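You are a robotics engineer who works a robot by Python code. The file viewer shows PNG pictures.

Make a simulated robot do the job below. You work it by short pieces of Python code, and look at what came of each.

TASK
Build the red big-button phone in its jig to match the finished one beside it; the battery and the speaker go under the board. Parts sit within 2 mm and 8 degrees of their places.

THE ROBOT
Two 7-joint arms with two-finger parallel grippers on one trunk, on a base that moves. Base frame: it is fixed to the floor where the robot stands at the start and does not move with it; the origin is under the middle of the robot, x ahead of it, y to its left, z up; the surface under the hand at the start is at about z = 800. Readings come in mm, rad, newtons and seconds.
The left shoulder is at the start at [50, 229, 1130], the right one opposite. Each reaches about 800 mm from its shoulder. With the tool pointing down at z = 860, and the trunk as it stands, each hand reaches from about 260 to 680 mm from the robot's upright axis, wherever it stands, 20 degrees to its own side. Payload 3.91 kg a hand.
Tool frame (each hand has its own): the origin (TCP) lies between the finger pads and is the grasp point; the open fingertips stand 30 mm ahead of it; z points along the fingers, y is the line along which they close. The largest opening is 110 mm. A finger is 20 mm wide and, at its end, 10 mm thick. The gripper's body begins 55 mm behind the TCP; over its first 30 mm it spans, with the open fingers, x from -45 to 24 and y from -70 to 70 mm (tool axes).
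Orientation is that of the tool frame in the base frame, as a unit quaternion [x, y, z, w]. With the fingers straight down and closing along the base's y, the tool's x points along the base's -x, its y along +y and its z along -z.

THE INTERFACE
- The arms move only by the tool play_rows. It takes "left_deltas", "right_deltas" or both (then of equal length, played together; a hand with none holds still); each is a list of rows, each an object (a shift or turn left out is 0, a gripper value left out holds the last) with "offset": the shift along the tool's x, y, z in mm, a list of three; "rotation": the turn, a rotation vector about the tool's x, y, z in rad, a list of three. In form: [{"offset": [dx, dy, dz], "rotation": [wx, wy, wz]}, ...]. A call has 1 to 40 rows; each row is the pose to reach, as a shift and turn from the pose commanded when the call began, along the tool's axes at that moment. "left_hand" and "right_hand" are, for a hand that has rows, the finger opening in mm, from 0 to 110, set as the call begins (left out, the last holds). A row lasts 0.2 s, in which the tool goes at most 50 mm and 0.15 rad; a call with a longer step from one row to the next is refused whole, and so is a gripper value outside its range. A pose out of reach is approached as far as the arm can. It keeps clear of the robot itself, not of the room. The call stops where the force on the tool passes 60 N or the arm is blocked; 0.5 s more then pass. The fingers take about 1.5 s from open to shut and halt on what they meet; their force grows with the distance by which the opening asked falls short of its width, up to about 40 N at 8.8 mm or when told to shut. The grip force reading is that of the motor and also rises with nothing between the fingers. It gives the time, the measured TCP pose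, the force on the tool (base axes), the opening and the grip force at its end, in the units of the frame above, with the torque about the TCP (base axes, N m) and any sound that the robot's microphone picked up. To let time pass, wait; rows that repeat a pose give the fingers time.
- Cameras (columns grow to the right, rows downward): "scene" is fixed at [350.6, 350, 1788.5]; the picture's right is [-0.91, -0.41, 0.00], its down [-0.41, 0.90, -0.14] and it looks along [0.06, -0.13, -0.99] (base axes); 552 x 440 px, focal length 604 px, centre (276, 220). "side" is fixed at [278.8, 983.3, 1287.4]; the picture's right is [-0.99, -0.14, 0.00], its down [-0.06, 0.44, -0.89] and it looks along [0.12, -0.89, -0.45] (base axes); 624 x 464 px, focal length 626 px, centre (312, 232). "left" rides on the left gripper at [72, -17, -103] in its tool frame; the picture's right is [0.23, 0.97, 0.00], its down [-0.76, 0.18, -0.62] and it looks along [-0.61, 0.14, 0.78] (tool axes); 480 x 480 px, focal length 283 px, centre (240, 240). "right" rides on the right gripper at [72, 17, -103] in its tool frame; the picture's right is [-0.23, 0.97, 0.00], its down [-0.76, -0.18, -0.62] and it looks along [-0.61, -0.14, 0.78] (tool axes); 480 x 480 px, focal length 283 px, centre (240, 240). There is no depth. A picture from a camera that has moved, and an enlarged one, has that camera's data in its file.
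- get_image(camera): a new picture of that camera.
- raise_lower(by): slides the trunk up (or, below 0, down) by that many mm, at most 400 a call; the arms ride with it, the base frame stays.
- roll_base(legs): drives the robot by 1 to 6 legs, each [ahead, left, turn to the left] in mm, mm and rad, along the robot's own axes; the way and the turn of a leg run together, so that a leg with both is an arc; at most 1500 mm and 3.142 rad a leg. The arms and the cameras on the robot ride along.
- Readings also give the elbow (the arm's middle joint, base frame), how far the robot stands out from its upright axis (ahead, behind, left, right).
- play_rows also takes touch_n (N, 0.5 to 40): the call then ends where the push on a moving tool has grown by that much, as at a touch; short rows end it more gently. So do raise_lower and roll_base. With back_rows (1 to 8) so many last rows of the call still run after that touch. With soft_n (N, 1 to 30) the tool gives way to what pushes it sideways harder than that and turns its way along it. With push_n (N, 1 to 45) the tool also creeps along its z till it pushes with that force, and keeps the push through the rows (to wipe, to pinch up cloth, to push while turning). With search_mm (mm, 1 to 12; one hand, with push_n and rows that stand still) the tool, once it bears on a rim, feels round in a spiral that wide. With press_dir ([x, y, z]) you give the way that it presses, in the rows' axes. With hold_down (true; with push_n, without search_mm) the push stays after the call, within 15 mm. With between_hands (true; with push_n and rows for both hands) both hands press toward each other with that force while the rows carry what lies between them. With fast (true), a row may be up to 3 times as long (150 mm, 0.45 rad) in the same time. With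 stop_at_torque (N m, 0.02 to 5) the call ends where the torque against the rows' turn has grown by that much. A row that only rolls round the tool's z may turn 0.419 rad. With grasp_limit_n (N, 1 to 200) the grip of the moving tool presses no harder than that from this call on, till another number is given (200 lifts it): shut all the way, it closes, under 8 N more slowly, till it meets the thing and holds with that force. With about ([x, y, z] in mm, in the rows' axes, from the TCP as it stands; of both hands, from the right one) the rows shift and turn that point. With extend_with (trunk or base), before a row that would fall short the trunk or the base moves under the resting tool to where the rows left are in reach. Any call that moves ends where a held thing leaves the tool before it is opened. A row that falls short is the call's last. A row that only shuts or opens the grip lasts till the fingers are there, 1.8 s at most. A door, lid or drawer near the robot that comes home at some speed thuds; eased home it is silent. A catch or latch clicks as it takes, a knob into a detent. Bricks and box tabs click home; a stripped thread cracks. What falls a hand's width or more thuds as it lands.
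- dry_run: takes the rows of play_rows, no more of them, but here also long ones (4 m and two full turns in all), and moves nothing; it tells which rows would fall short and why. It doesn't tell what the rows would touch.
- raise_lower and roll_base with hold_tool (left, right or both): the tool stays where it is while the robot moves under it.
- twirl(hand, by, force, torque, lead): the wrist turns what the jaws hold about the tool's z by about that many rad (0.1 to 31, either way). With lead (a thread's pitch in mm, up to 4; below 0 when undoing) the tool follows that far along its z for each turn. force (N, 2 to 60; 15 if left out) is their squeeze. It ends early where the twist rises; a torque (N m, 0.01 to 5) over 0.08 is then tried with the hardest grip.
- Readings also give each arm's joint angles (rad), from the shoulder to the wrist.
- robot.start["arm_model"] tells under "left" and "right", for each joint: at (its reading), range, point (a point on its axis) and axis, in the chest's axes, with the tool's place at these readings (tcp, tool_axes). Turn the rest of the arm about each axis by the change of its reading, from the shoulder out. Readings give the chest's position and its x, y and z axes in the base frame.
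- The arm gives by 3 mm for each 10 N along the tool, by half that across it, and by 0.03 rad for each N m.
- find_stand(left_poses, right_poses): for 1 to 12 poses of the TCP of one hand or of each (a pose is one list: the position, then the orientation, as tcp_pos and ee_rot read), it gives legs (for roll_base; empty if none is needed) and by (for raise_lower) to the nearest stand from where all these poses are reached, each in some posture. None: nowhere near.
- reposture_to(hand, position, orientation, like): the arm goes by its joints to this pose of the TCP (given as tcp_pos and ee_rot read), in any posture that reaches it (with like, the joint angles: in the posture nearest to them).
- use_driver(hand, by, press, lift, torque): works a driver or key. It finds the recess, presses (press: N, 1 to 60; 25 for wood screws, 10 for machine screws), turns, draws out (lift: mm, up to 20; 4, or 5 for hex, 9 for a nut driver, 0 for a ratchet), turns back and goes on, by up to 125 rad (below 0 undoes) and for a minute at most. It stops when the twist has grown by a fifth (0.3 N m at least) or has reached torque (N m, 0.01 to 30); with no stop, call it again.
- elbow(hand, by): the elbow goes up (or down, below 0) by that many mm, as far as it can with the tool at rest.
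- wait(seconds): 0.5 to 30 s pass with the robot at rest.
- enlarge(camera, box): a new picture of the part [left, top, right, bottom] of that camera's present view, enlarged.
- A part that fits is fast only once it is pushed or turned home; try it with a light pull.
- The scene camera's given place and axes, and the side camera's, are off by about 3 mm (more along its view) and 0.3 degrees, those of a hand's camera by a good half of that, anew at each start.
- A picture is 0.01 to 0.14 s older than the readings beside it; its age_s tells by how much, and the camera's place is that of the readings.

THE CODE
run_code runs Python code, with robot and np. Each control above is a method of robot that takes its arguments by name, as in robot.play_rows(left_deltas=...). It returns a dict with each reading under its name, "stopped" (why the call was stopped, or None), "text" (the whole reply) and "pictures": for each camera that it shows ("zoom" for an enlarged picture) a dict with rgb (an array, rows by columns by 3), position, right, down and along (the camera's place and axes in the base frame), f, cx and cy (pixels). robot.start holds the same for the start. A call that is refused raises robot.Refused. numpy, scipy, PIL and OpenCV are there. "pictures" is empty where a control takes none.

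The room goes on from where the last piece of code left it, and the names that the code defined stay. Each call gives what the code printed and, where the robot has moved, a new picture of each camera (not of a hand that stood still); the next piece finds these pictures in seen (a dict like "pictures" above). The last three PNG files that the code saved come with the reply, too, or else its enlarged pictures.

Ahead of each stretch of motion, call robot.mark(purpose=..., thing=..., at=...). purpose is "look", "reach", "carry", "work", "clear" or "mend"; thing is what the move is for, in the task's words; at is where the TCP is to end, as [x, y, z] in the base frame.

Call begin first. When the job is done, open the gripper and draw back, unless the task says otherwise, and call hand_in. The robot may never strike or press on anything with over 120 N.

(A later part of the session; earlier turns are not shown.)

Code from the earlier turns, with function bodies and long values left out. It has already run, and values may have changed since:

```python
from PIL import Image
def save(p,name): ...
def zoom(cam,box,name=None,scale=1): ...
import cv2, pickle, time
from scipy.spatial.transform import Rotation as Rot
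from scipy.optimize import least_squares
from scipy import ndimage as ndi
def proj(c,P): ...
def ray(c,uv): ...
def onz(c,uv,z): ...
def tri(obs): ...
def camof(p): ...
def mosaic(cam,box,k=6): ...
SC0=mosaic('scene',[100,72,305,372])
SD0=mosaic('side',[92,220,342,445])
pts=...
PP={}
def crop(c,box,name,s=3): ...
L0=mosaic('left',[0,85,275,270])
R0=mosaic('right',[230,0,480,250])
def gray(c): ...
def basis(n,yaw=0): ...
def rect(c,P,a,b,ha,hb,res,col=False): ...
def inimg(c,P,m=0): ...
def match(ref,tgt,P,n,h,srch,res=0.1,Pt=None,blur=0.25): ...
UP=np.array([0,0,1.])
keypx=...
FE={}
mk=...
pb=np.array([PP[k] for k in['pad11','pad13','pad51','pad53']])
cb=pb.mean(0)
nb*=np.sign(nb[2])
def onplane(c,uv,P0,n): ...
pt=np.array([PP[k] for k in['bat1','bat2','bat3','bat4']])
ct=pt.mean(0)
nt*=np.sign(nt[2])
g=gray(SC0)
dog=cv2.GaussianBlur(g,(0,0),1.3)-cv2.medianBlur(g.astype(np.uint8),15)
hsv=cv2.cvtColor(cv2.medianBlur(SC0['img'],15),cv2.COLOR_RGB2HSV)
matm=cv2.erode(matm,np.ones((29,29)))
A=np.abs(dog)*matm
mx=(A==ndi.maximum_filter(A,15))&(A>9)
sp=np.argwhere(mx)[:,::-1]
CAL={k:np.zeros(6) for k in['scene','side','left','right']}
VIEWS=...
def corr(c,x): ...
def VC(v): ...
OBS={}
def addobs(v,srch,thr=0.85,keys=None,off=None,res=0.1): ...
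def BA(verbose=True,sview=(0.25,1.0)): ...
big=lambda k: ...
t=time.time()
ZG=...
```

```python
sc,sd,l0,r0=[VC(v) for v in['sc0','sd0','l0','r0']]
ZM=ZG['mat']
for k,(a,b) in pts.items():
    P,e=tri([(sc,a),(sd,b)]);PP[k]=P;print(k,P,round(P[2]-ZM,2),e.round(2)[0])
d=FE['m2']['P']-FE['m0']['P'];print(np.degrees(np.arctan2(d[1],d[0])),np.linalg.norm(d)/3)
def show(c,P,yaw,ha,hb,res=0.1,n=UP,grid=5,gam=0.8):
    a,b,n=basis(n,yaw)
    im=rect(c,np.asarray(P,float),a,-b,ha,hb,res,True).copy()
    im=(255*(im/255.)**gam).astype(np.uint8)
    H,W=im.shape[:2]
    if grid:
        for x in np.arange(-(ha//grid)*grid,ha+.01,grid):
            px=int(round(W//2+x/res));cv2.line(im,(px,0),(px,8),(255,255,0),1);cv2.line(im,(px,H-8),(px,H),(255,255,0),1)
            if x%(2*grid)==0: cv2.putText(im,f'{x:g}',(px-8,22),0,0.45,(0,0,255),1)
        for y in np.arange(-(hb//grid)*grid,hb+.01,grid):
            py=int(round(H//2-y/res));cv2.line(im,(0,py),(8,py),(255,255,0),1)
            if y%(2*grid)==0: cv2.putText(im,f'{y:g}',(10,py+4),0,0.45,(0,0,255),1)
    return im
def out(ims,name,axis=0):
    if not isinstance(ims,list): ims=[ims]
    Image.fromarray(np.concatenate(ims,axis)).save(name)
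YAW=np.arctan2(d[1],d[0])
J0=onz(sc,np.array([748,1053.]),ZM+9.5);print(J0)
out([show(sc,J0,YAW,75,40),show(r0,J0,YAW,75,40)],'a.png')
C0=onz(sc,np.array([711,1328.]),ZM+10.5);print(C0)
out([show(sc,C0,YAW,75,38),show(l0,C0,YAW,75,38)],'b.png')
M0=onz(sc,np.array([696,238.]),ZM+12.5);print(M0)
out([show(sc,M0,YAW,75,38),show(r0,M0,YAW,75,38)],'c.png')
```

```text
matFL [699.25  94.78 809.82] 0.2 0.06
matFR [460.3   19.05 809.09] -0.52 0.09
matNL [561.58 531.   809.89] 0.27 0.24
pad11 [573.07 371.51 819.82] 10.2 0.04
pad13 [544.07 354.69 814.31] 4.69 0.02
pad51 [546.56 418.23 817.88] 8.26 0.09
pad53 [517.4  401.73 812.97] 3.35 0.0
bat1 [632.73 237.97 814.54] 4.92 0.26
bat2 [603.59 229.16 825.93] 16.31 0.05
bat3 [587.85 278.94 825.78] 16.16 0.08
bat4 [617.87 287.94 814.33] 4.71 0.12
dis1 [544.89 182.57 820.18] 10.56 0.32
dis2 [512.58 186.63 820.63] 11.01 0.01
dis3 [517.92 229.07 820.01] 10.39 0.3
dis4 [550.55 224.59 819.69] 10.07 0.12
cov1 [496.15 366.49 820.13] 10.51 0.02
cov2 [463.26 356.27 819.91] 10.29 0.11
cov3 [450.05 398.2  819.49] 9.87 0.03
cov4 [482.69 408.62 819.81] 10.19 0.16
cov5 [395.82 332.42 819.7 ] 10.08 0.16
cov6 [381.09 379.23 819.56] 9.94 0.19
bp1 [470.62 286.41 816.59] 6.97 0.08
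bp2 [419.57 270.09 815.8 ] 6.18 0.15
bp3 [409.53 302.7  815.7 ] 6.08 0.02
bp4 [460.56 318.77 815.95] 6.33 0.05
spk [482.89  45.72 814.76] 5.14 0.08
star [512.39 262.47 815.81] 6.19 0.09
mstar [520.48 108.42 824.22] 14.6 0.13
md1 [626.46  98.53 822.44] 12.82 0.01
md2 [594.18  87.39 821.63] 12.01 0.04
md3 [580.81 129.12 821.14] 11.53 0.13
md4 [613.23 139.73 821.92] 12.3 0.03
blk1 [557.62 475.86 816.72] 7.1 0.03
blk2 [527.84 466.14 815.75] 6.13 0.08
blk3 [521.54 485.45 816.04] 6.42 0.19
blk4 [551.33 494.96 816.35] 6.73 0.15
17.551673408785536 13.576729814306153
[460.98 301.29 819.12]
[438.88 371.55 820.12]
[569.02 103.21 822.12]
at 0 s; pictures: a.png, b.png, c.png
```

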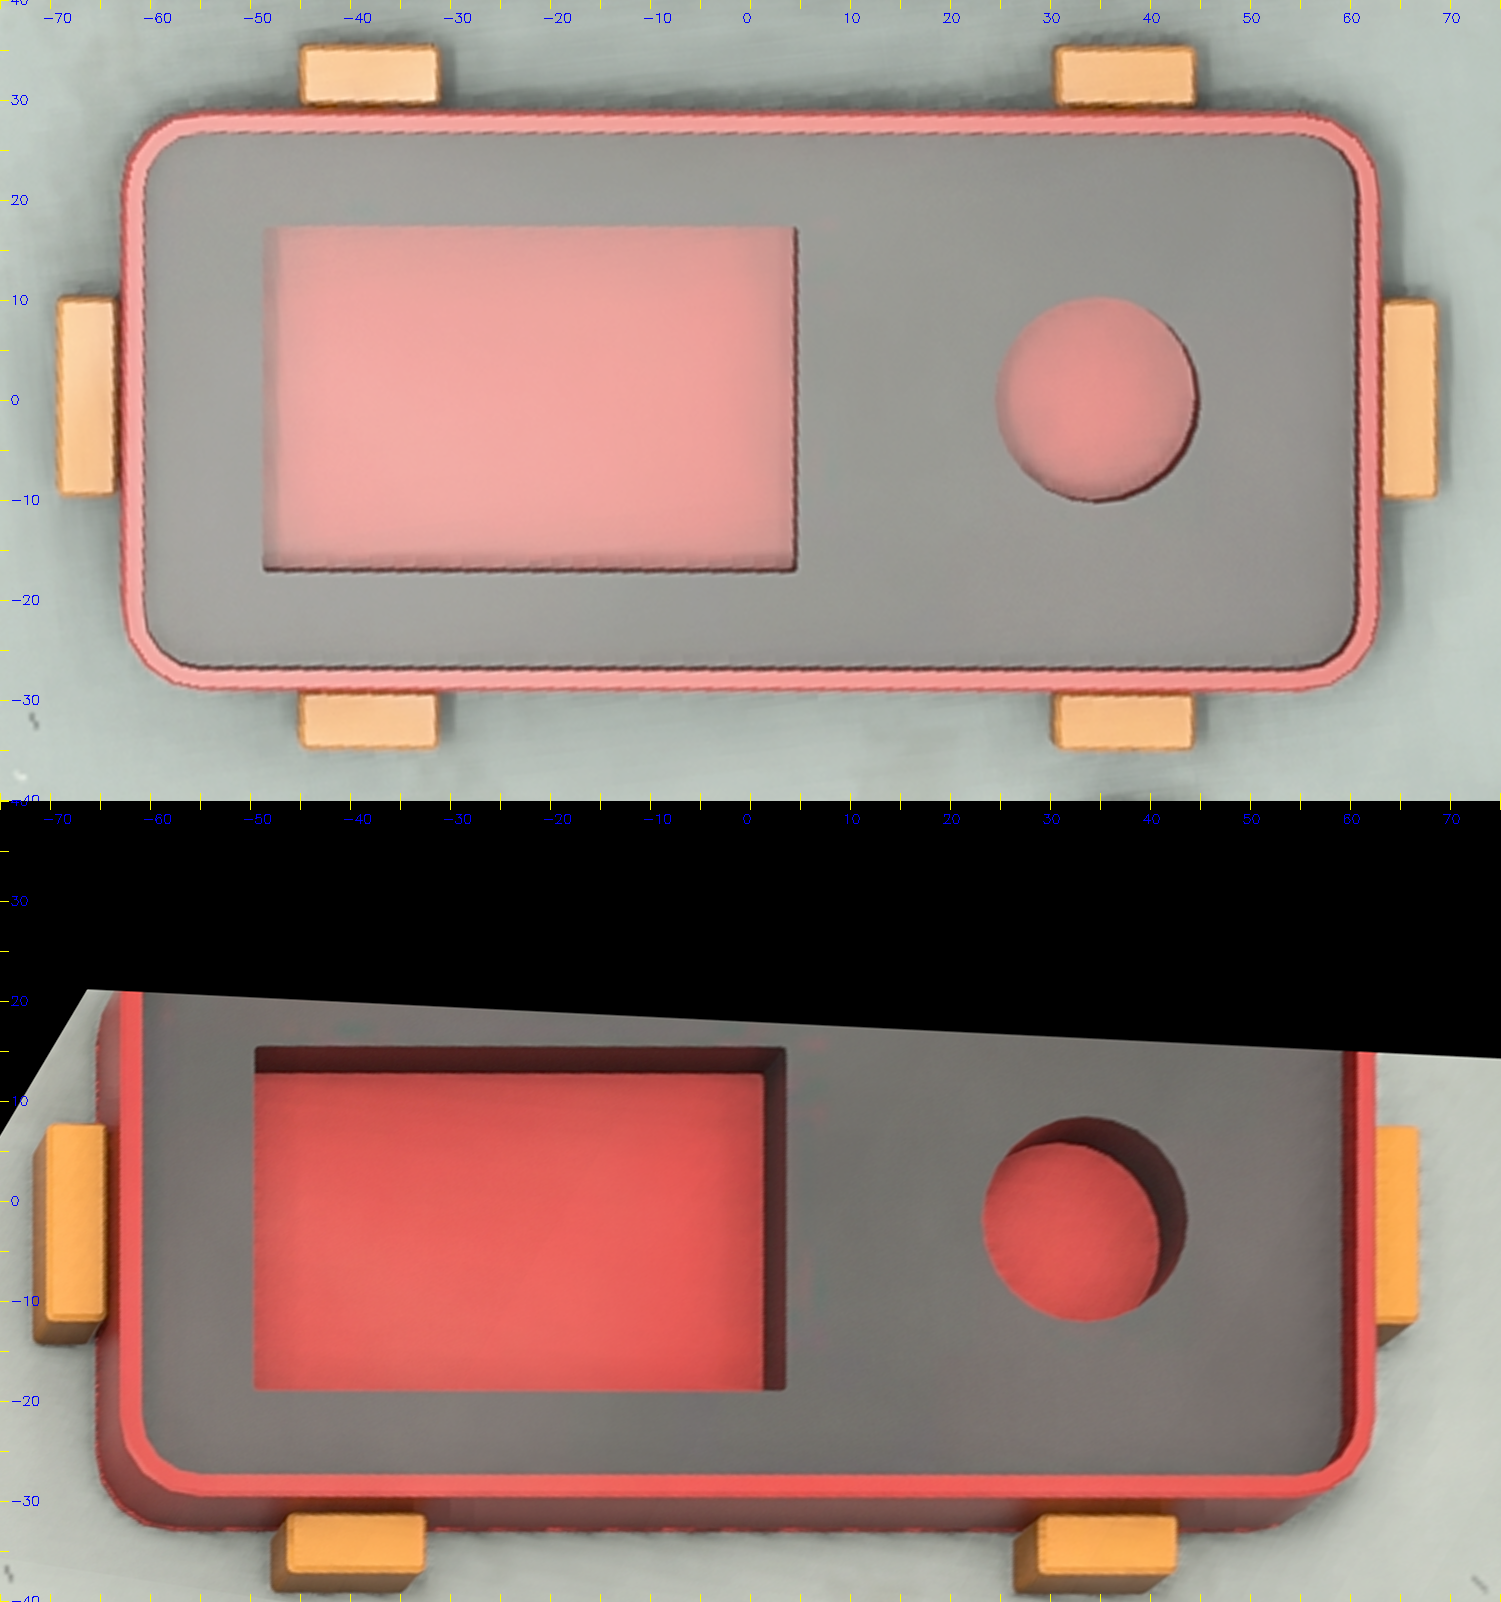

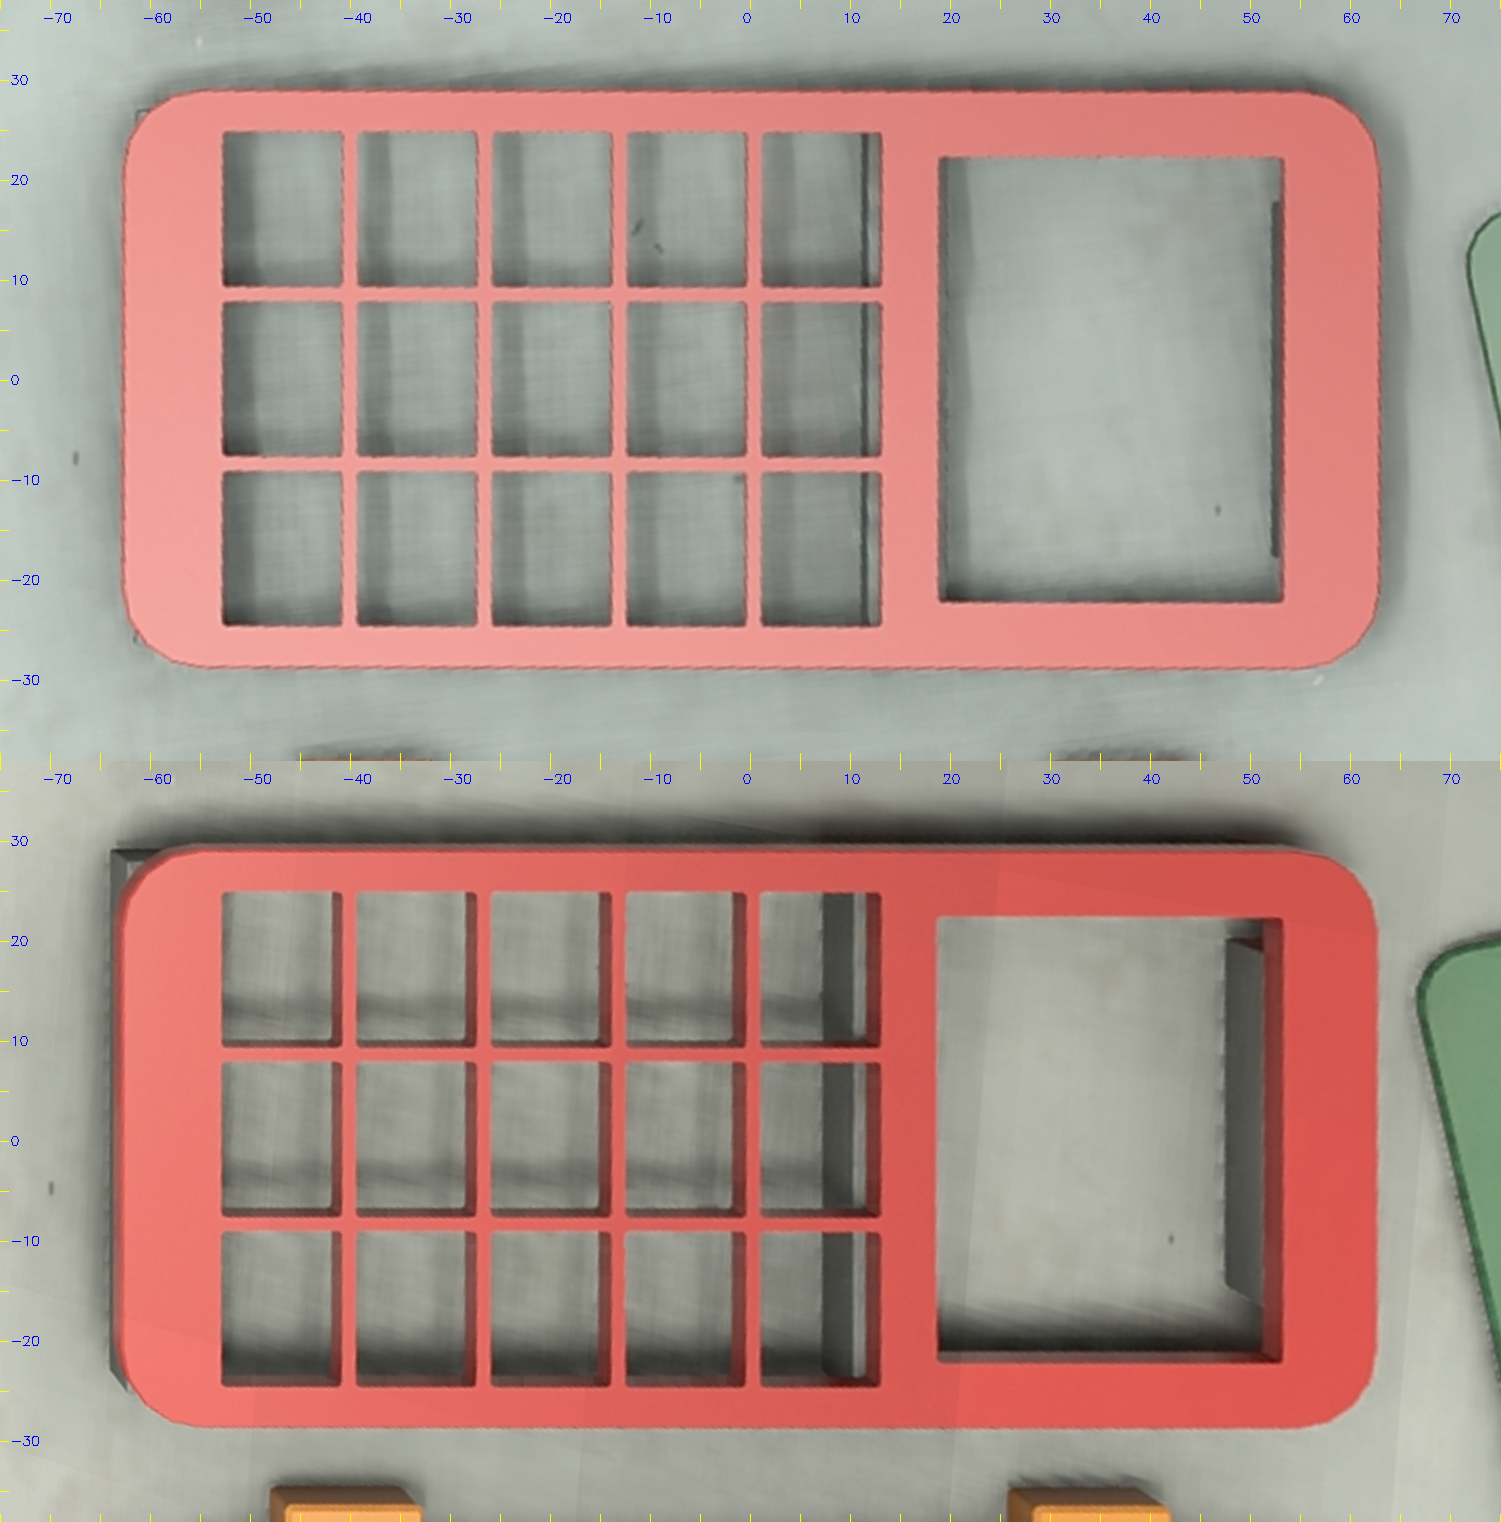

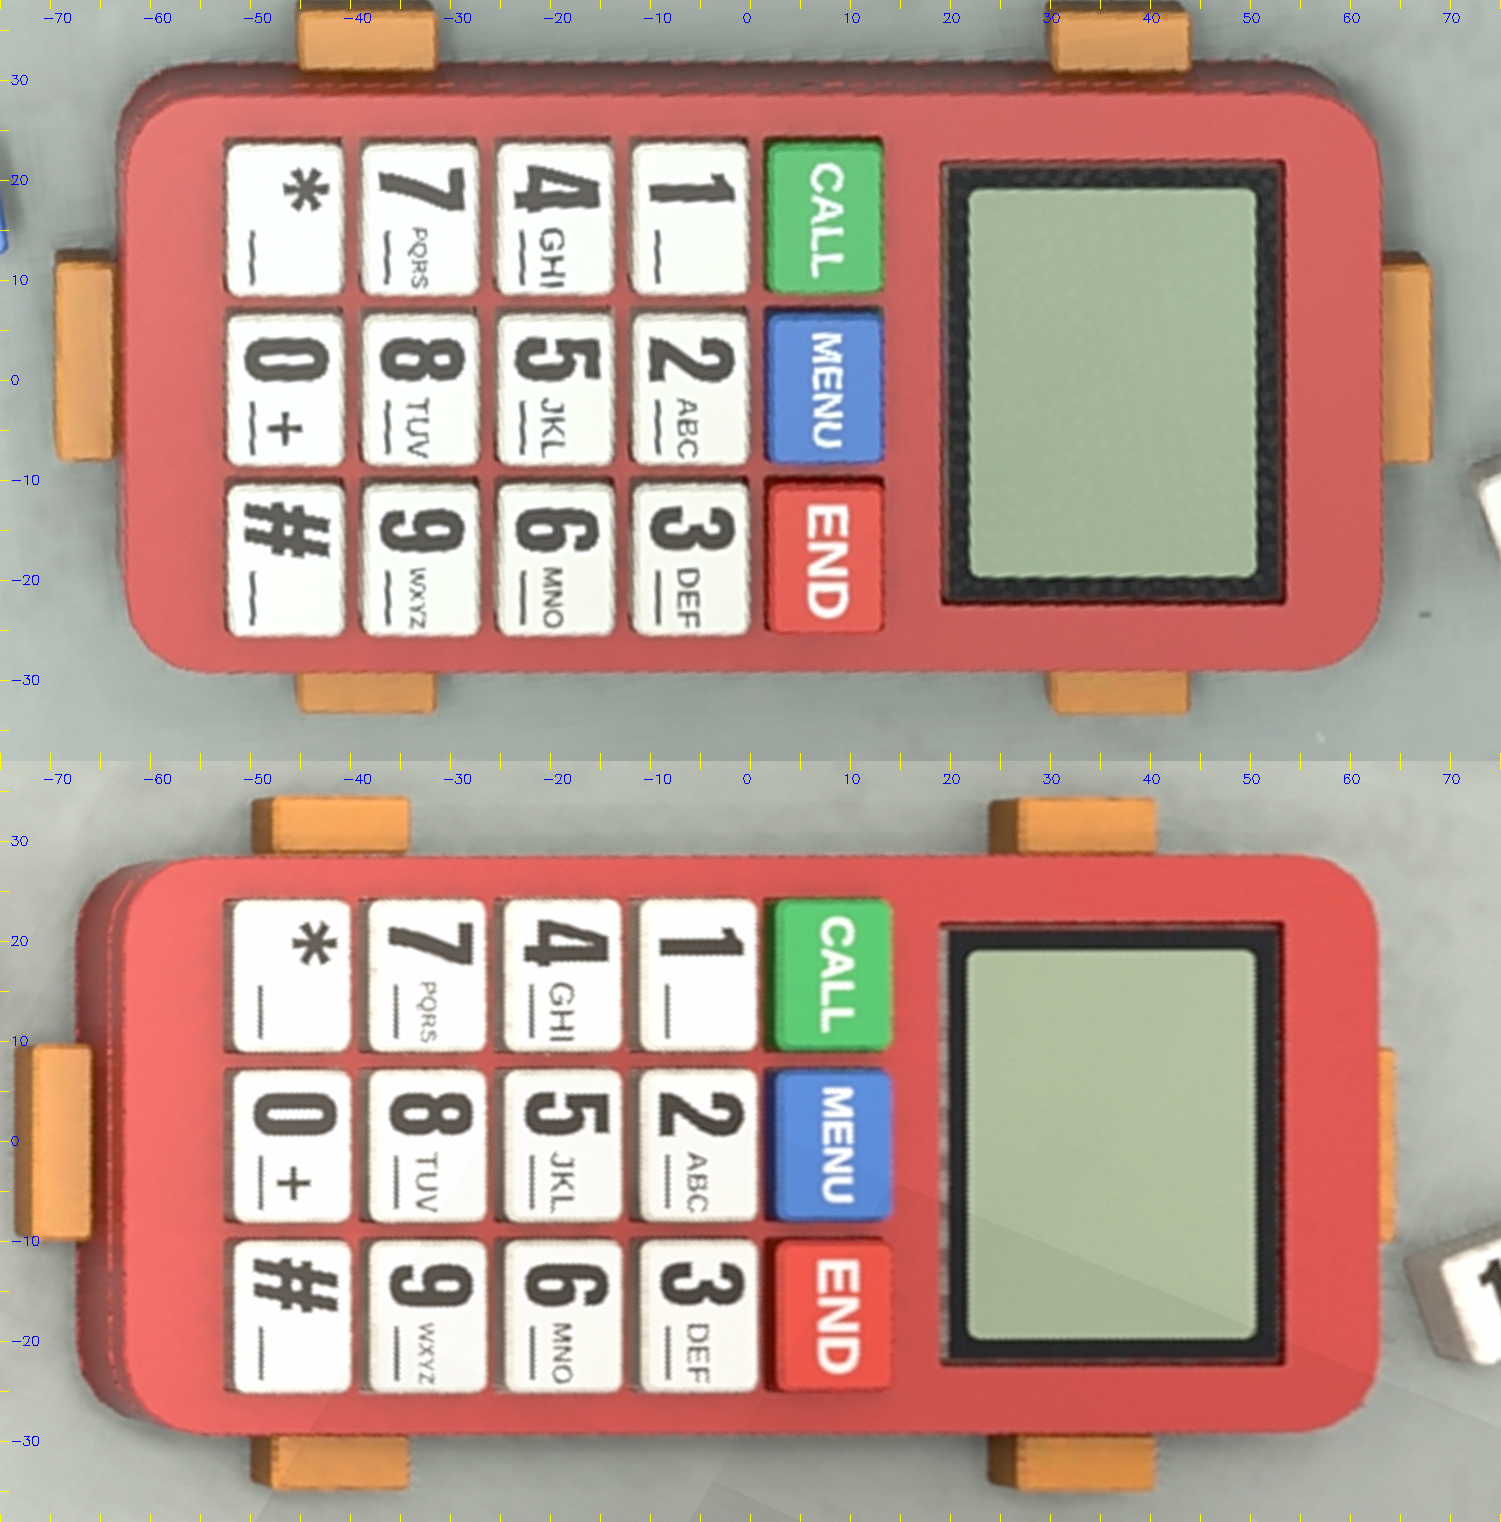

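```python
def fimg(c):
    if 'fi' not in c: c['fi']=c['img'].astype(np.float32)
    return c['fi']
def edge_meas(c,A,B,m,w=0.9,nsub=3,thr=12,mode='first',sm=None):
    # A,B 3D; m: unit vector in the face's plane pointing out of the face. returns list of (3D point on plane, strength)
    o=[];L=np.linalg.norm(B-A)
    mid=(A+B)/2;t=(B-A)/L
    p0=proj(c,mid);pt=proj(c,mid+t)-p0;pm=proj(c,mid+m)-p0
    pxmm=abs(pt[0]*pm[1]-pt[1]*pm[0])/np.linalg.norm(pt)
    st=min(0.03,0.25/pxmm);ss=np.arange(-w,w+1e-6,st);H,W=c['img'].shape[:2]
    for i in range(nsub):
        ts=np.linspace(i/nsub,(i+1)/nsub,max(6,int(L/nsub/0.12)))
        G=A+ts[:,None,None]*(B-A)+ss[None,:,None]*m
        uv=proj(c,G).astype(np.float32)
        if uv.min()<2 or uv[...,0].max()>W-3 or uv[...,1].max()>H-3: continue
        if 'mask' in c and not c['mask'][uv[...,1].astype(int),uv[...,0].astype(int)].all(): continue
        pr=cv2.remap(c['img'],uv[...,0],uv[...,1],cv2.INTER_CUBIC).astype(np.float32).mean(0)
        sg=(sm or 0.6)/pxmm/st
        g=np.linalg.norm(ndi.gaussian_filter1d(pr,sg,axis=0,order=1,mode='nearest'),axis=1)/st/pxmm  # per px
        pk=[j for j in range(2,len(g)-2) if g[j]>=g[j-1] and g[j]>g[j+1] and g[j]>thr]
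        if not pk: continue
        if mode=='first': pk=[j for j in pk if g[j]>0.25*max(g[k] for k in pk)];j=pk[0]
        elif mode=='last': pk=[j for j in pk if g[j]>0.25*max(g[k] for k in pk)];j=pk[-1]
        elif mode=='near': j=min(pk,key=lambda j:abs(ss[j]))
        else: j=max(pk,key=lambda j:g[j])
        s=ss[j]+st*0.5*(g[j-1]-g[j+1])/(g[j-1]-2*g[j]+g[j+1])
        o.append((A+(B-A)*ts.mean()+s*m,g[j],s))
    return o
def rect_edges(cx,cy,a,b,z=0,hole=False,r=1.0,**kw):
    # rectangle full sizes a (x), b (y)
    E=[];s=-1 if hole else 1
    for sg in(1,-1):
        E.append((np.array([cx+sg*a/2,cy-b/2+r,z]),np.array([cx+sg*a/2,cy+b/2-r,z]),np.array([sg*s,0,0.]),kw))
        E.append((np.array([cx-a/2+r,cy+sg*b/2,z]),np.array([cx+a/2-r,cy+sg*b/2,z]),np.array([0,sg*s,0.]),kw))
    return E
def circ_edges(cx,cy,d,z=0,hole=False,n=24,**kw):
    E=[];s=-1 if hole else 1;kw=dict(kw,nsub=1)
    for t in np.arange(n)*2*np.pi/n:
        m=np.array([np.cos(t),np.sin(t),0]);tt=np.array([-m[1],m[0],0]);p=np.array([cx,cy,z])+m*d/2
        E.append((p-tt*0.5,p+tt*0.5,m*s,kw))
    return E
def poseR(p): return Rot.from_rotvec([p.get('rx',0),p.get('ry',0),0]).as_matrix()@Rot.from_euler('z',p['yaw']).as_matrix()
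def poseT(p): return np.array([p['x'],p['y'],p['z']])
def fit(model,p,free,cams,iters=4,w0=1.0,verbose=True,sig=0.05,prior=None):
    p=dict(p);p00=dict(p)
    for it in range(iters):
        R=poseR(p);T=poseT(p);M=[]
        for ci,c in enumerate(cams):
            for ei,(A,B,m,kw) in enumerate(model(p)):
                kw=dict(kw);kw.setdefault('w',w0 if it<iters-2 else min(w0,0.6))
                only=kw.pop('only',None)
                if only=='sil' and (R@m)@(c['C']-(R@(A+B)/2+T))>0: continue
                for P,g,s in edge_meas(c,R@A+T,R@B+T,R@m,**kw): M.append((ci,ei,(P-c['C'])/np.linalg.norm(P-c['C'])))
        if len(M)<len(free): print('too few edges');return p,None
        ci=np.array([m[0] for m in M]);ei=np.array([m[1] for m in M]);D=np.array([m[2] for m in M]);CC=np.array([c['C'] for c in cams])[ci]
        def res(x,raw=False):
            q=dict(p,**dict(zip(free,x)));R=poseR(q);T=poseT(q);E=model(q)
            A=np.array([e[0] for e in E])@R.T+T;B=np.array([e[1] for e in E])@R.T+T
            n=np.cross((B-A)[ei],D);n/=np.linalg.norm(n,axis=1,keepdims=True)
            r=((A[ei]-CC)*n).sum(1)
            if raw: return r
            if prior: r=np.concatenate([r,[(q[k]-p00[k])/s*sig for k,s in prior.items()]])
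            return r
        s=least_squares(res,[p[k] for k in free],loss='cauchy',f_scale=sig*(3 if it<iters-2 else 1))
        p.update(zip(free,s.x));r=res(s.x,True)
    info=dict(n=len(r),inl=int((abs(r)<0.1).sum()),med=float(np.median(abs(r))),r=r,ci=ci,ei=ei)
    if verbose: print({k:round(float(np.degrees(v) if k in('yaw','rx','ry') else v),2) for k,v in p.items()},'n',info['n'],'inl',info['inl'],'med',round(info['med'],3),[ (int((ci==i).sum()),int((abs(r[ci==i])<0.1).sum())) for i in range(len(cams))])
    return p,info
def overlay(c,model,p,box=None,s=2,gam=0.7):
    R=poseR(p);T=poseT(p);E=model(p)
    L=[proj(c,np.array([R@A+T,R@B+T])) for A,B,_,_ in E];al=np.concatenate(L)
    H,W=c['img'].shape[:2]
    if box is None: box=[max(0,al[:,0].min()-30),max(0,al[:,1].min()-30),min(W,al[:,0].max()+30),min(H,al[:,1].max()+30)]
    l,t,r,b=[int(v) for v in box]
    im=cv2.resize(c['img'][t:b,l:r],None,fx=s,fy=s,interpolation=cv2.INTER_CUBIC);im=(255*(im/255.)**gam).astype(np.uint8)
    for q in L:
        q=((q-[l,t]+0.5)*s-0.5)*16
        cv2.line(im,tuple(int(v) for v in q[0]),tuple(int(v) for v in q[1]),(0,255,255),1,cv2.LINE_AA,4)
    return im
def m_shell(p):
    return (rect_edges(0,0,p['L'],p['W'],0,r=9,nsub=6)+rect_edges(0,0,p['Li'],p['Wi'],0,hole=True,r=7,nsub=6)
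      +rect_edges(p['bx'],0,p['bL'],p['bW'],p['dz'],hole=True,nsub=4)+circ_edges(p['sx'],0,p['sD'],p['dz'],hole=True))
pj=dict(x=J0[0],y=J0[1],z=ZM+9.0,yaw=YAW,L=125.5,W=57.6,Li=121.3,Wi=53.6,bx=-22,bL=53.4,bW=34.4,dz=-2.7,sx=34.7,sD=20.4)
pj,inf=fit(m_shell,pj,list(pj),[sc,sd,r0,l0]);print(pj['z']-ZM)
def m_cover(p):
    E=rect_edges(0,0,p['L'],p['W'],0,r=9,nsub=6)+rect_edges(p['wx'],0,p['wL'],p['wW'],0,hole=True,nsub=3)
    for i in range(5):
        for j in(-1,0,1): E+=rect_edges(p['k0']-i*p['pu'],j*p['pv'],p['hL'],p['hW'],0,hole=True,nsub=1,w=0.6)
    return E
pc=dict(x=C0[0],y=C0[1],z=ZM+10.3,yaw=YAW,L=125.5,W=57.6,wx=36,wL=34.4,wW=44.4,k0=7.1,pu=13.5,pv=17,hL=12.1,hW=15.6,rx=0,ry=0)
pc,inf=fit(m_cover,pc,list(pc),[sc,sd,l0]);print(pc['z']-ZM)
out(overlay(sd,m_shell,pj),'a.png');out(overlay(sd,m_cover,pc),'b.png')
```

```text
{'x': 461.18, 'y': 301.15, 'z': 818.59, 'yaw': 17.48, 'L': 125.56, 'W': 57.16, 'Li': 121.75, 'Wi': 53.84, 'bx': -21.93, 'bL': 53.7, 'bW': 34.76, 'dz': -2.43, 'sx': 34.97, 'sD': 20.65} n 312 inl 272 med 0.024 [(85, 70), (88, 81), (74, 65), (65, 56)]
8.970282814785492
{'x': 438.96, 'y': 371.68, 'z': 819.92, 'yaw': 17.48, 'L': 125.38, 'W': 57.45, 'wx': 35.97, 'wL': 34.67, 'wW': 44.66, 'k0': 7.03, 'pu': 13.48, 'pv': 16.97, 'hL': 12.13, 'hW': 15.6, 'rx': -0.04, 'ry': -0.02} n 288 inl 274 med 0.016 [(96, 96), (96, 88), (96, 90)]
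10.296874967642793
at 0 s; pictures: a.png, b.png
```

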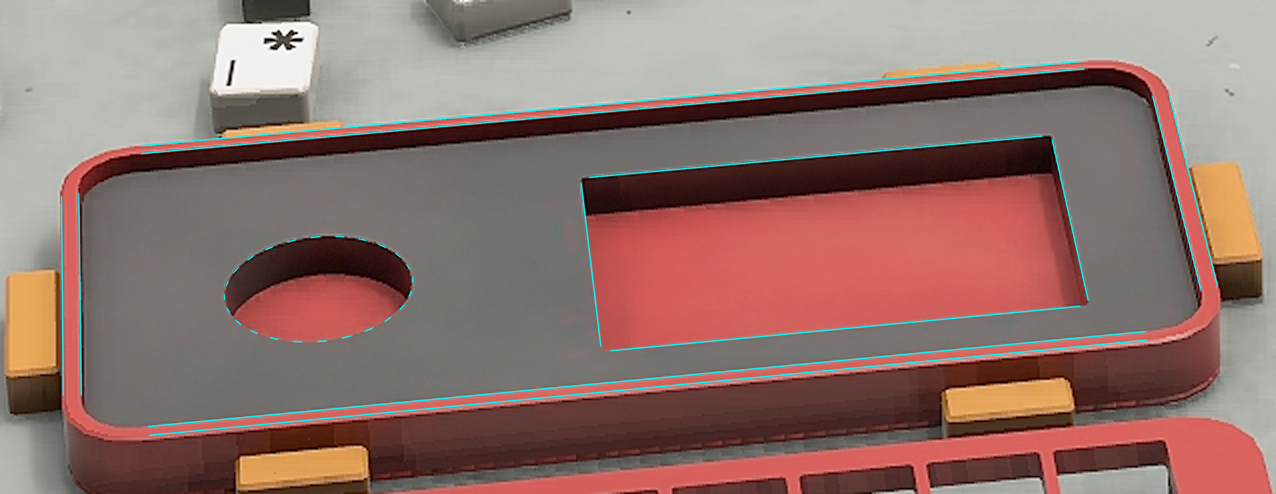

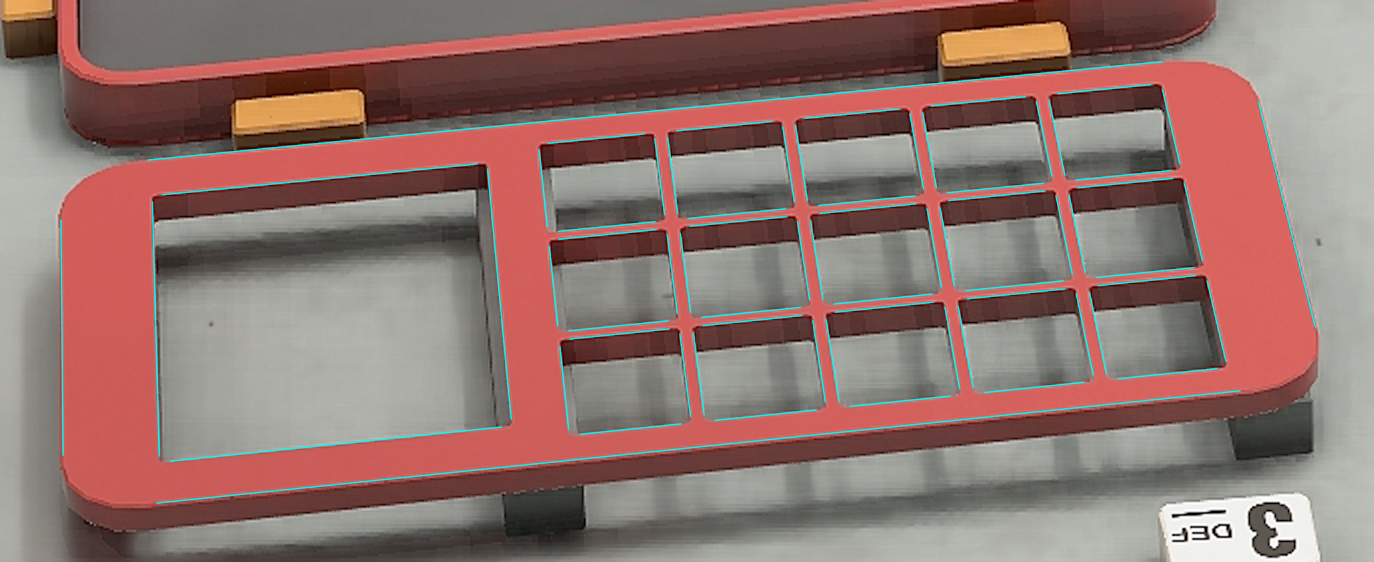

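```python
def pose_from(c0,n,xdir):
    n=n/np.linalg.norm(n);ax=np.cross(UP,n);s=np.linalg.norm(ax);rv=ax/s*np.arcsin(s) if s>1e-9 else np.zeros(3)
    x=Rot.from_rotvec(-rv).apply(xdir)
    return dict(x=c0[0],y=c0[1],z=c0[2],yaw=np.arctan2(x[1],x[0]),rx=rv[0],ry=rv[1])
def m_box(p):
    return rect_edges(0,0,p['L'],p['W'],0,r=p.get('r',1.5),nsub=5)
def m_boxb(p):
    return rect_edges(0,0,p['L'],p['W'],-p['H'],r=p.get('r',1.5),nsub=5,mode='last')
pt=np.array([PP[k] for k in['bat1','bat2','bat3','bat4']]);ct=pt.mean(0);nt=np.linalg.svd(pt-ct)[2][2];nt*=np.sign(nt[2])
pbat=dict(pose_from(ct,nt,pt[3]+pt[2]-pt[0]-pt[1]),L=52.3,W=32.5)
pbat,inf=fit(m_box,pbat,list(pbat),[sc,sd])
pads=np.array([FE[f'pad{i}{j}']['P'] for i in range(5) for j in range(3)]);cb=pads.mean(0);nb=np.linalg.svd(pads-cb)[2][2];nb*=np.sign(nb[2])
xb=pads[:3].mean(0)-pads[-3:].mean(0);print(np.linalg.norm(xb)/4,np.linalg.norm(pads[0]-pads[2])/2);xb/=np.linalg.norm(xb)
pbrd=dict(pose_from(cb+xb*20,nb,xb),L=120.3,W=52.3,r=8)
pbrd,inf=fit(m_box,pbrd,['x','y','z','yaw','rx','ry','L','W'],[sc,sd,l0,r0],w0=1.5)
print('pad centre in board frame',poseR(pbrd).T@(cb-poseT(pbrd)),nb,poseR(pbrd)[:,2])
pd_=np.array([PP[k] for k in['dis1','dis2','dis3','dis4']])
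def m_disp(p): return rect_edges(p.get('gx',0),p.get('gy',0),p['gL'],p['gW'],0,r=2,nsub=4)+rect_edges(0,0,p['L'],p['W'],0,r=1.5,nsub=4)
pdis=dict(pose_from(pd_.mean(0),UP,pd_[0]+pd_[3]-pd_[1]-pd_[2]),L=33,W=43,gL=28.6,gW=38.6,gx=0,gy=0)
pdis,inf=fit(m_disp,pdis,list(pdis),[sc,sd,r0])
def m_spk(p): return circ_edges(0,0,p['d1'],0,n=12)+circ_edges(0,0,p['d2'],0)
pspk=dict(x=FE['spk']['P'][0],y=FE['spk']['P'][1],z=FE['spk']['P'][2],yaw=0,d1=6.6,d2=15.5)
pspk,inf=fit(m_spk,pspk,['x','y','z','d1','d2'],[sc,sd,r0])
def pshow(c,p,ha,hb,res=0.05,dz=0,grid=1):
    R=poseR(p);a,b,n=R.T
    im=rect(c,poseT(p)+n*dz,a,-b,ha,hb,res,True).copy();im=(255*(im/255.)**0.7).astype(np.uint8);H,W=im.shape[:2]
    for x in np.arange(-(ha//grid)*grid,ha+.01,grid):
        px=int(round(W//2+x/res));cv2.line(im,(px,0),(px,8),(255,255,0),1)
        if x%(5*grid)==0: cv2.putText(im,f'{x:g}',(px-8,22),0,0.45,(0,0,255),1)
    for y in np.arange(-(hb//grid)*grid,hb+.01,grid):
        py=int(round(H//2-y/res));cv2.line(im,(0,py),(8,py),(255,255,0),1)
        if y%(5*grid)==0: cv2.putText(im,f'{y:g}',(10,py+4),0,0.45,(0,0,255),1)
    return im
out([pshow(c,pbat,36,24,0.08) for c in(sc,sd)],'a.png')
out([pshow(c,pdis,22,30,0.08) for c in(sc,sd,r0)],'b.png',1)
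out([pshow(c,pspk,14,16,0.05) for c in(sc,sd,r0)],'c.png',1)
```

```text
{'x': 610.85, 'y': 258.58, 'z': 820.34, 'yaw': 106.36, 'rx': -6.44, 'ry': 20.47, 'L': 52.0, 'W': 33.02} n 40 inl 37 med 0.009 [(20, 18), (20, 19)]
13.48270511019878 16.97369068453678
{'x': 555.14, 'y': 369.17, 'z': 816.86, 'yaw': -60.3, 'rx': 2.74, 'ry': -8.64, 'L': 120.06, 'W': 52.15, 'r': 8.0} n 64 inl 53 med 0.008 [(20, 20), (20, 17), (18, 10), (6, 6)]
pad centre in board frame [-19.87   0.44   0.06] [-0.15 -0.05  0.99] [-0.15 -0.05  0.99]
{'x': 531.77, 'y': 205.78, 'z': 820.52, 'yaw': -6.51, 'rx': 0.1, 'ry': -0.03, 'L': 32.79, 'W': 42.88, 'gL': 28.59, 'gW': 38.78, 'gx': -0.03, 'gy': 0.04} n 86 inl 80 med 0.018 [(32, 28), (32, 32), (22, 20)]
{'x': 482.88, 'y': 45.57, 'z': 814.45, 'yaw': 0.0, 'd1': 7.01, 'd2': 15.83} n 108 inl 107 med 0.016 [(36, 36), (36, 35), (36, 36)]
at 0 s; pictures: a.png, b.png, c.png
```

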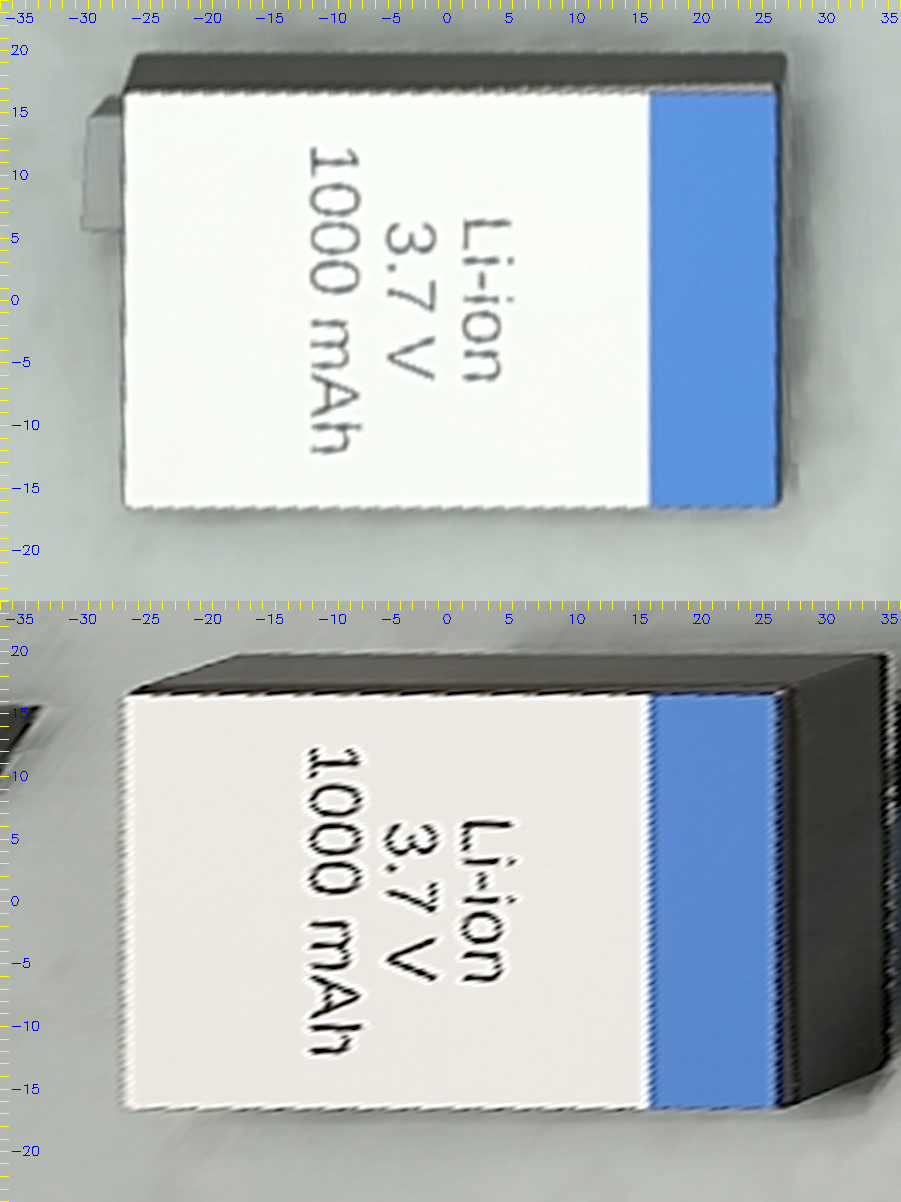

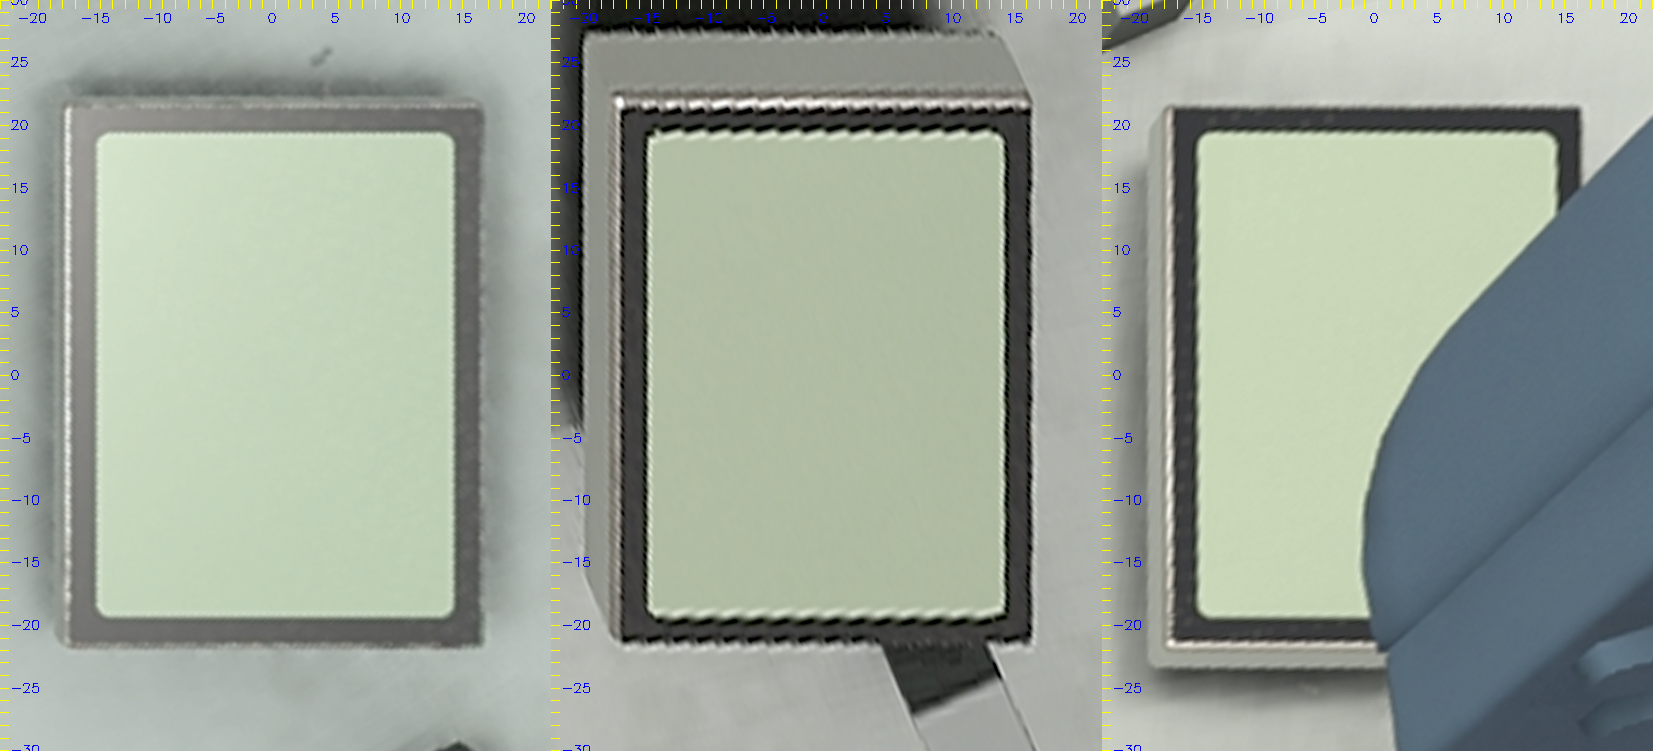

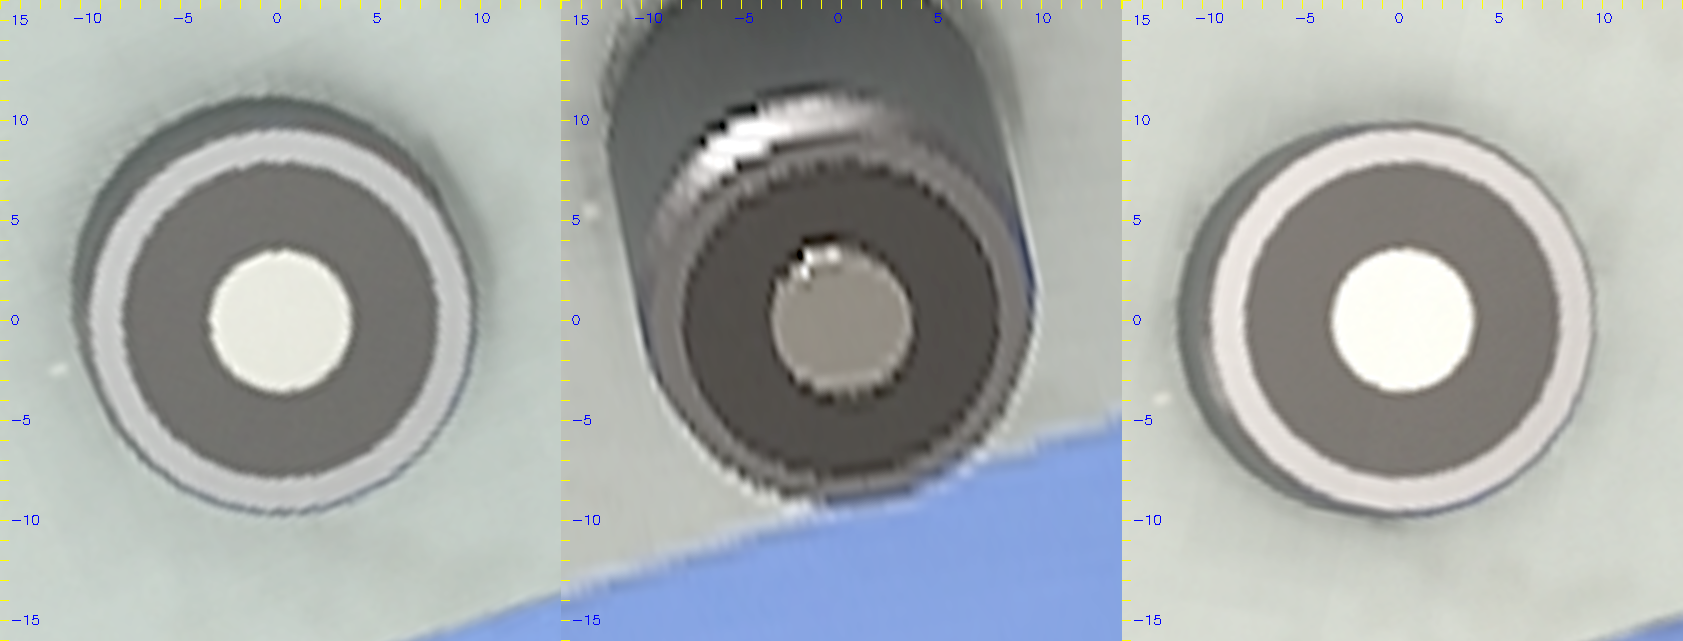

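```python
def m_model(p): return rect_edges(0,0,125.38,57.45,0,r=9,nsub=6)+rect_edges(35.97,0,34.67,44.66,0,hole=True,nsub=3)+rect_edges(35.97,0,28.59,38.78,p['dd'],r=2,nsub=3)
pm=dict(x=M0[0],y=M0[1],z=ZM+12.4,yaw=np.radians(17.48),dd=-0.3)
pm,inf=fit(m_model,pm,list(pm),[sc,sd,r0]);print(pm['z']-ZM)
LAY=[['CALL','MENU','END'],['1','2','3'],['4','5','6'],['7','8','9'],['*','0','#']]
KPOS={k:np.array([7.0-13.48*i,(1-j)*16.97,0]) for i,row in enumerate(LAY) for j,k in enumerate(row)}
TRES=0.05
def kpose(p,k,dz): 
    T=poseR(p)@(KPOS[k]+[0,0,dz])+poseT(p);return dict(p,x=T[0],y=T[1],z=T[2])
def prect(c,p,ha,hb,res,col=False,dz=0):
    a,b,n=poseR(p).T;return rect(c,poseT(p)+n*dz,a,b,ha,hb,res,col)
def kgray(im,k):
    im=im.astype(np.float32)
    return im[...,{'CALL':0,'MENU':0,'END':1}[k]] if k in('CALL','MENU','END') else im.mean(2)
KT={}
for k in KPOS:
    q=kpose(pm,k,ZG['mkey']-pm['z'])
    t=[kgray(prect(c,q,4.9,6.7,TRES,True),k) for c in(sc,r0)]
    KT[k]=sum((a-a.mean())/a.std() for a in t)/2
def key_fit(k,p,cams,free=('x','y','yaw'),blur=0.15,T=None,ret=False,prior=None):
    T=KT[k] if T is None else T
    Tb=cv2.GaussianBlur(T,(0,0),blur/TRES)[::2,::2];Tb=(Tb-Tb.mean())/Tb.std()
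    sc_={'x':1,'y':1,'z':1,'yaw':0.15,'rx':0.15,'ry':0.15}
    def res(x):
        q=dict(p,**{f:p[f]+v*sc_[f] for f,v in zip(free,x)});o=[]
        for c in cams:
            I=cv2.GaussianBlur(kgray(prect(c,q,4.9,6.7,TRES,True),k),(0,0),blur/TRES)[::2,::2]
            o.append(((I-I.mean())/(I.std()+1e-6)-Tb).ravel())
        return np.concatenate(o)
    x=np.zeros(len(free))
    for it in range(25):
        r=res(x);J=np.array([(res(x+e*0.04)-res(x-e*0.04))/0.08 for e in np.eye(len(free))]).T
        dx=-np.linalg.solve(J.T@J+1e-3*np.eye(len(free)),J.T@r);x+=np.clip(dx,-0.5,0.5)
        if abs(dx).max()<0.002: break
    q=dict(p,**{f:p[f]+v*sc_[f] for f,v in zip(free,x)});return q,1-(res(x)**2).mean()/2
def key_search(k,P,c,yaws=None,srch=2.5):
    best=(-1,);T=cv2.resize(KT[k],None,fx=1/3,fy=1/3,interpolation=cv2.INTER_AREA)
    for y in (np.radians(np.arange(0,360,4)) if yaws is None else yaws):
        q=dict(x=P[0],y=P[1],z=P[2],yaw=y);I=kgray(prect(c,q,4.9+srch,6.7+srch,TRES*3,True),k)
        m=cv2.matchTemplate(I,T,cv2.TM_CCOEFF_NORMED);j,i=np.unravel_index(m.argmax(),m.shape)
        if m[j,i]>best[0]:
            s=poseR(q)@np.array([i-(m.shape[1]-1)/2,j-(m.shape[0]-1)/2,0])*TRES*3
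            best=(m[j,i],dict(q,x=P[0]+s[0],y=P[1]+s[1]))
    return best
KP={}
for k in KPOS:
    s,q=key_search(k,FE['k'+k]['P'],sc)
    q,_=key_fit(k,q,[sc],blur=0.3);q,n=key_fit(k,q,[sc]);KP[k]=q
    print(k,round(s,2),round(n,3),poseT(q),round(np.degrees(q['yaw']),1))
ims=[pshow(sc,KP[k],8,10,0.05) for k in KPOS]
out([np.concatenate(ims[i*5:i*5+5],1) for i in range(3)],'a.png')
out([pshow(c,KP['3'],10,12,0.03,dz=dz) for c,dz in((l0,0),(l0,-6.4))],'b.png',1)
```

```text
{'x': 569.4, 'y': 102.95, 'z': 821.99, 'yaw': 17.7, 'dd': -0.05} n 144 inl 105 med 0.05 [(48, 36), (48, 37), (48, 32)]
12.367666491438058
CALL 0.98 0.995 [578.61 165.97 815.98] 45.1
MENU 0.96 0.986 [486.36  92.72 815.98] 118.5
END 0.99 0.996 [566.08 459.15 815.99] 0.8
1 0.99 0.997 [652.76 113.55 815.98] 127.3
2 0.97 0.993 [552.65 273.76 815.99] 237.0
3 0.95 0.992 [376.52 400.09 815.98] 105.7
4 0.97 0.996 [515.3  443.45 815.99] 186.3
5 0.95 0.991 [492.01 242.15 815.99] 305.6
6 0.97 0.997 [632.84 176.76 815.99] 225.7
7 0.95 0.993 [449.44 178.85 822.96] 133.6
8 0.98 0.995 [503.08 498.14 815.99] 33.1
9 0.98 0.998 [680.68 107.31 815.98] 237.2
* 0.95 0.993 [513.9  265.81 815.99] 190.6
0 0.99 0.996 [408.18 437.78 815.99] 39.5
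# 0.97 0.997 [456.11 116.95 815.99] 62.5
at 0 s; pictures: a.png, b.png
```

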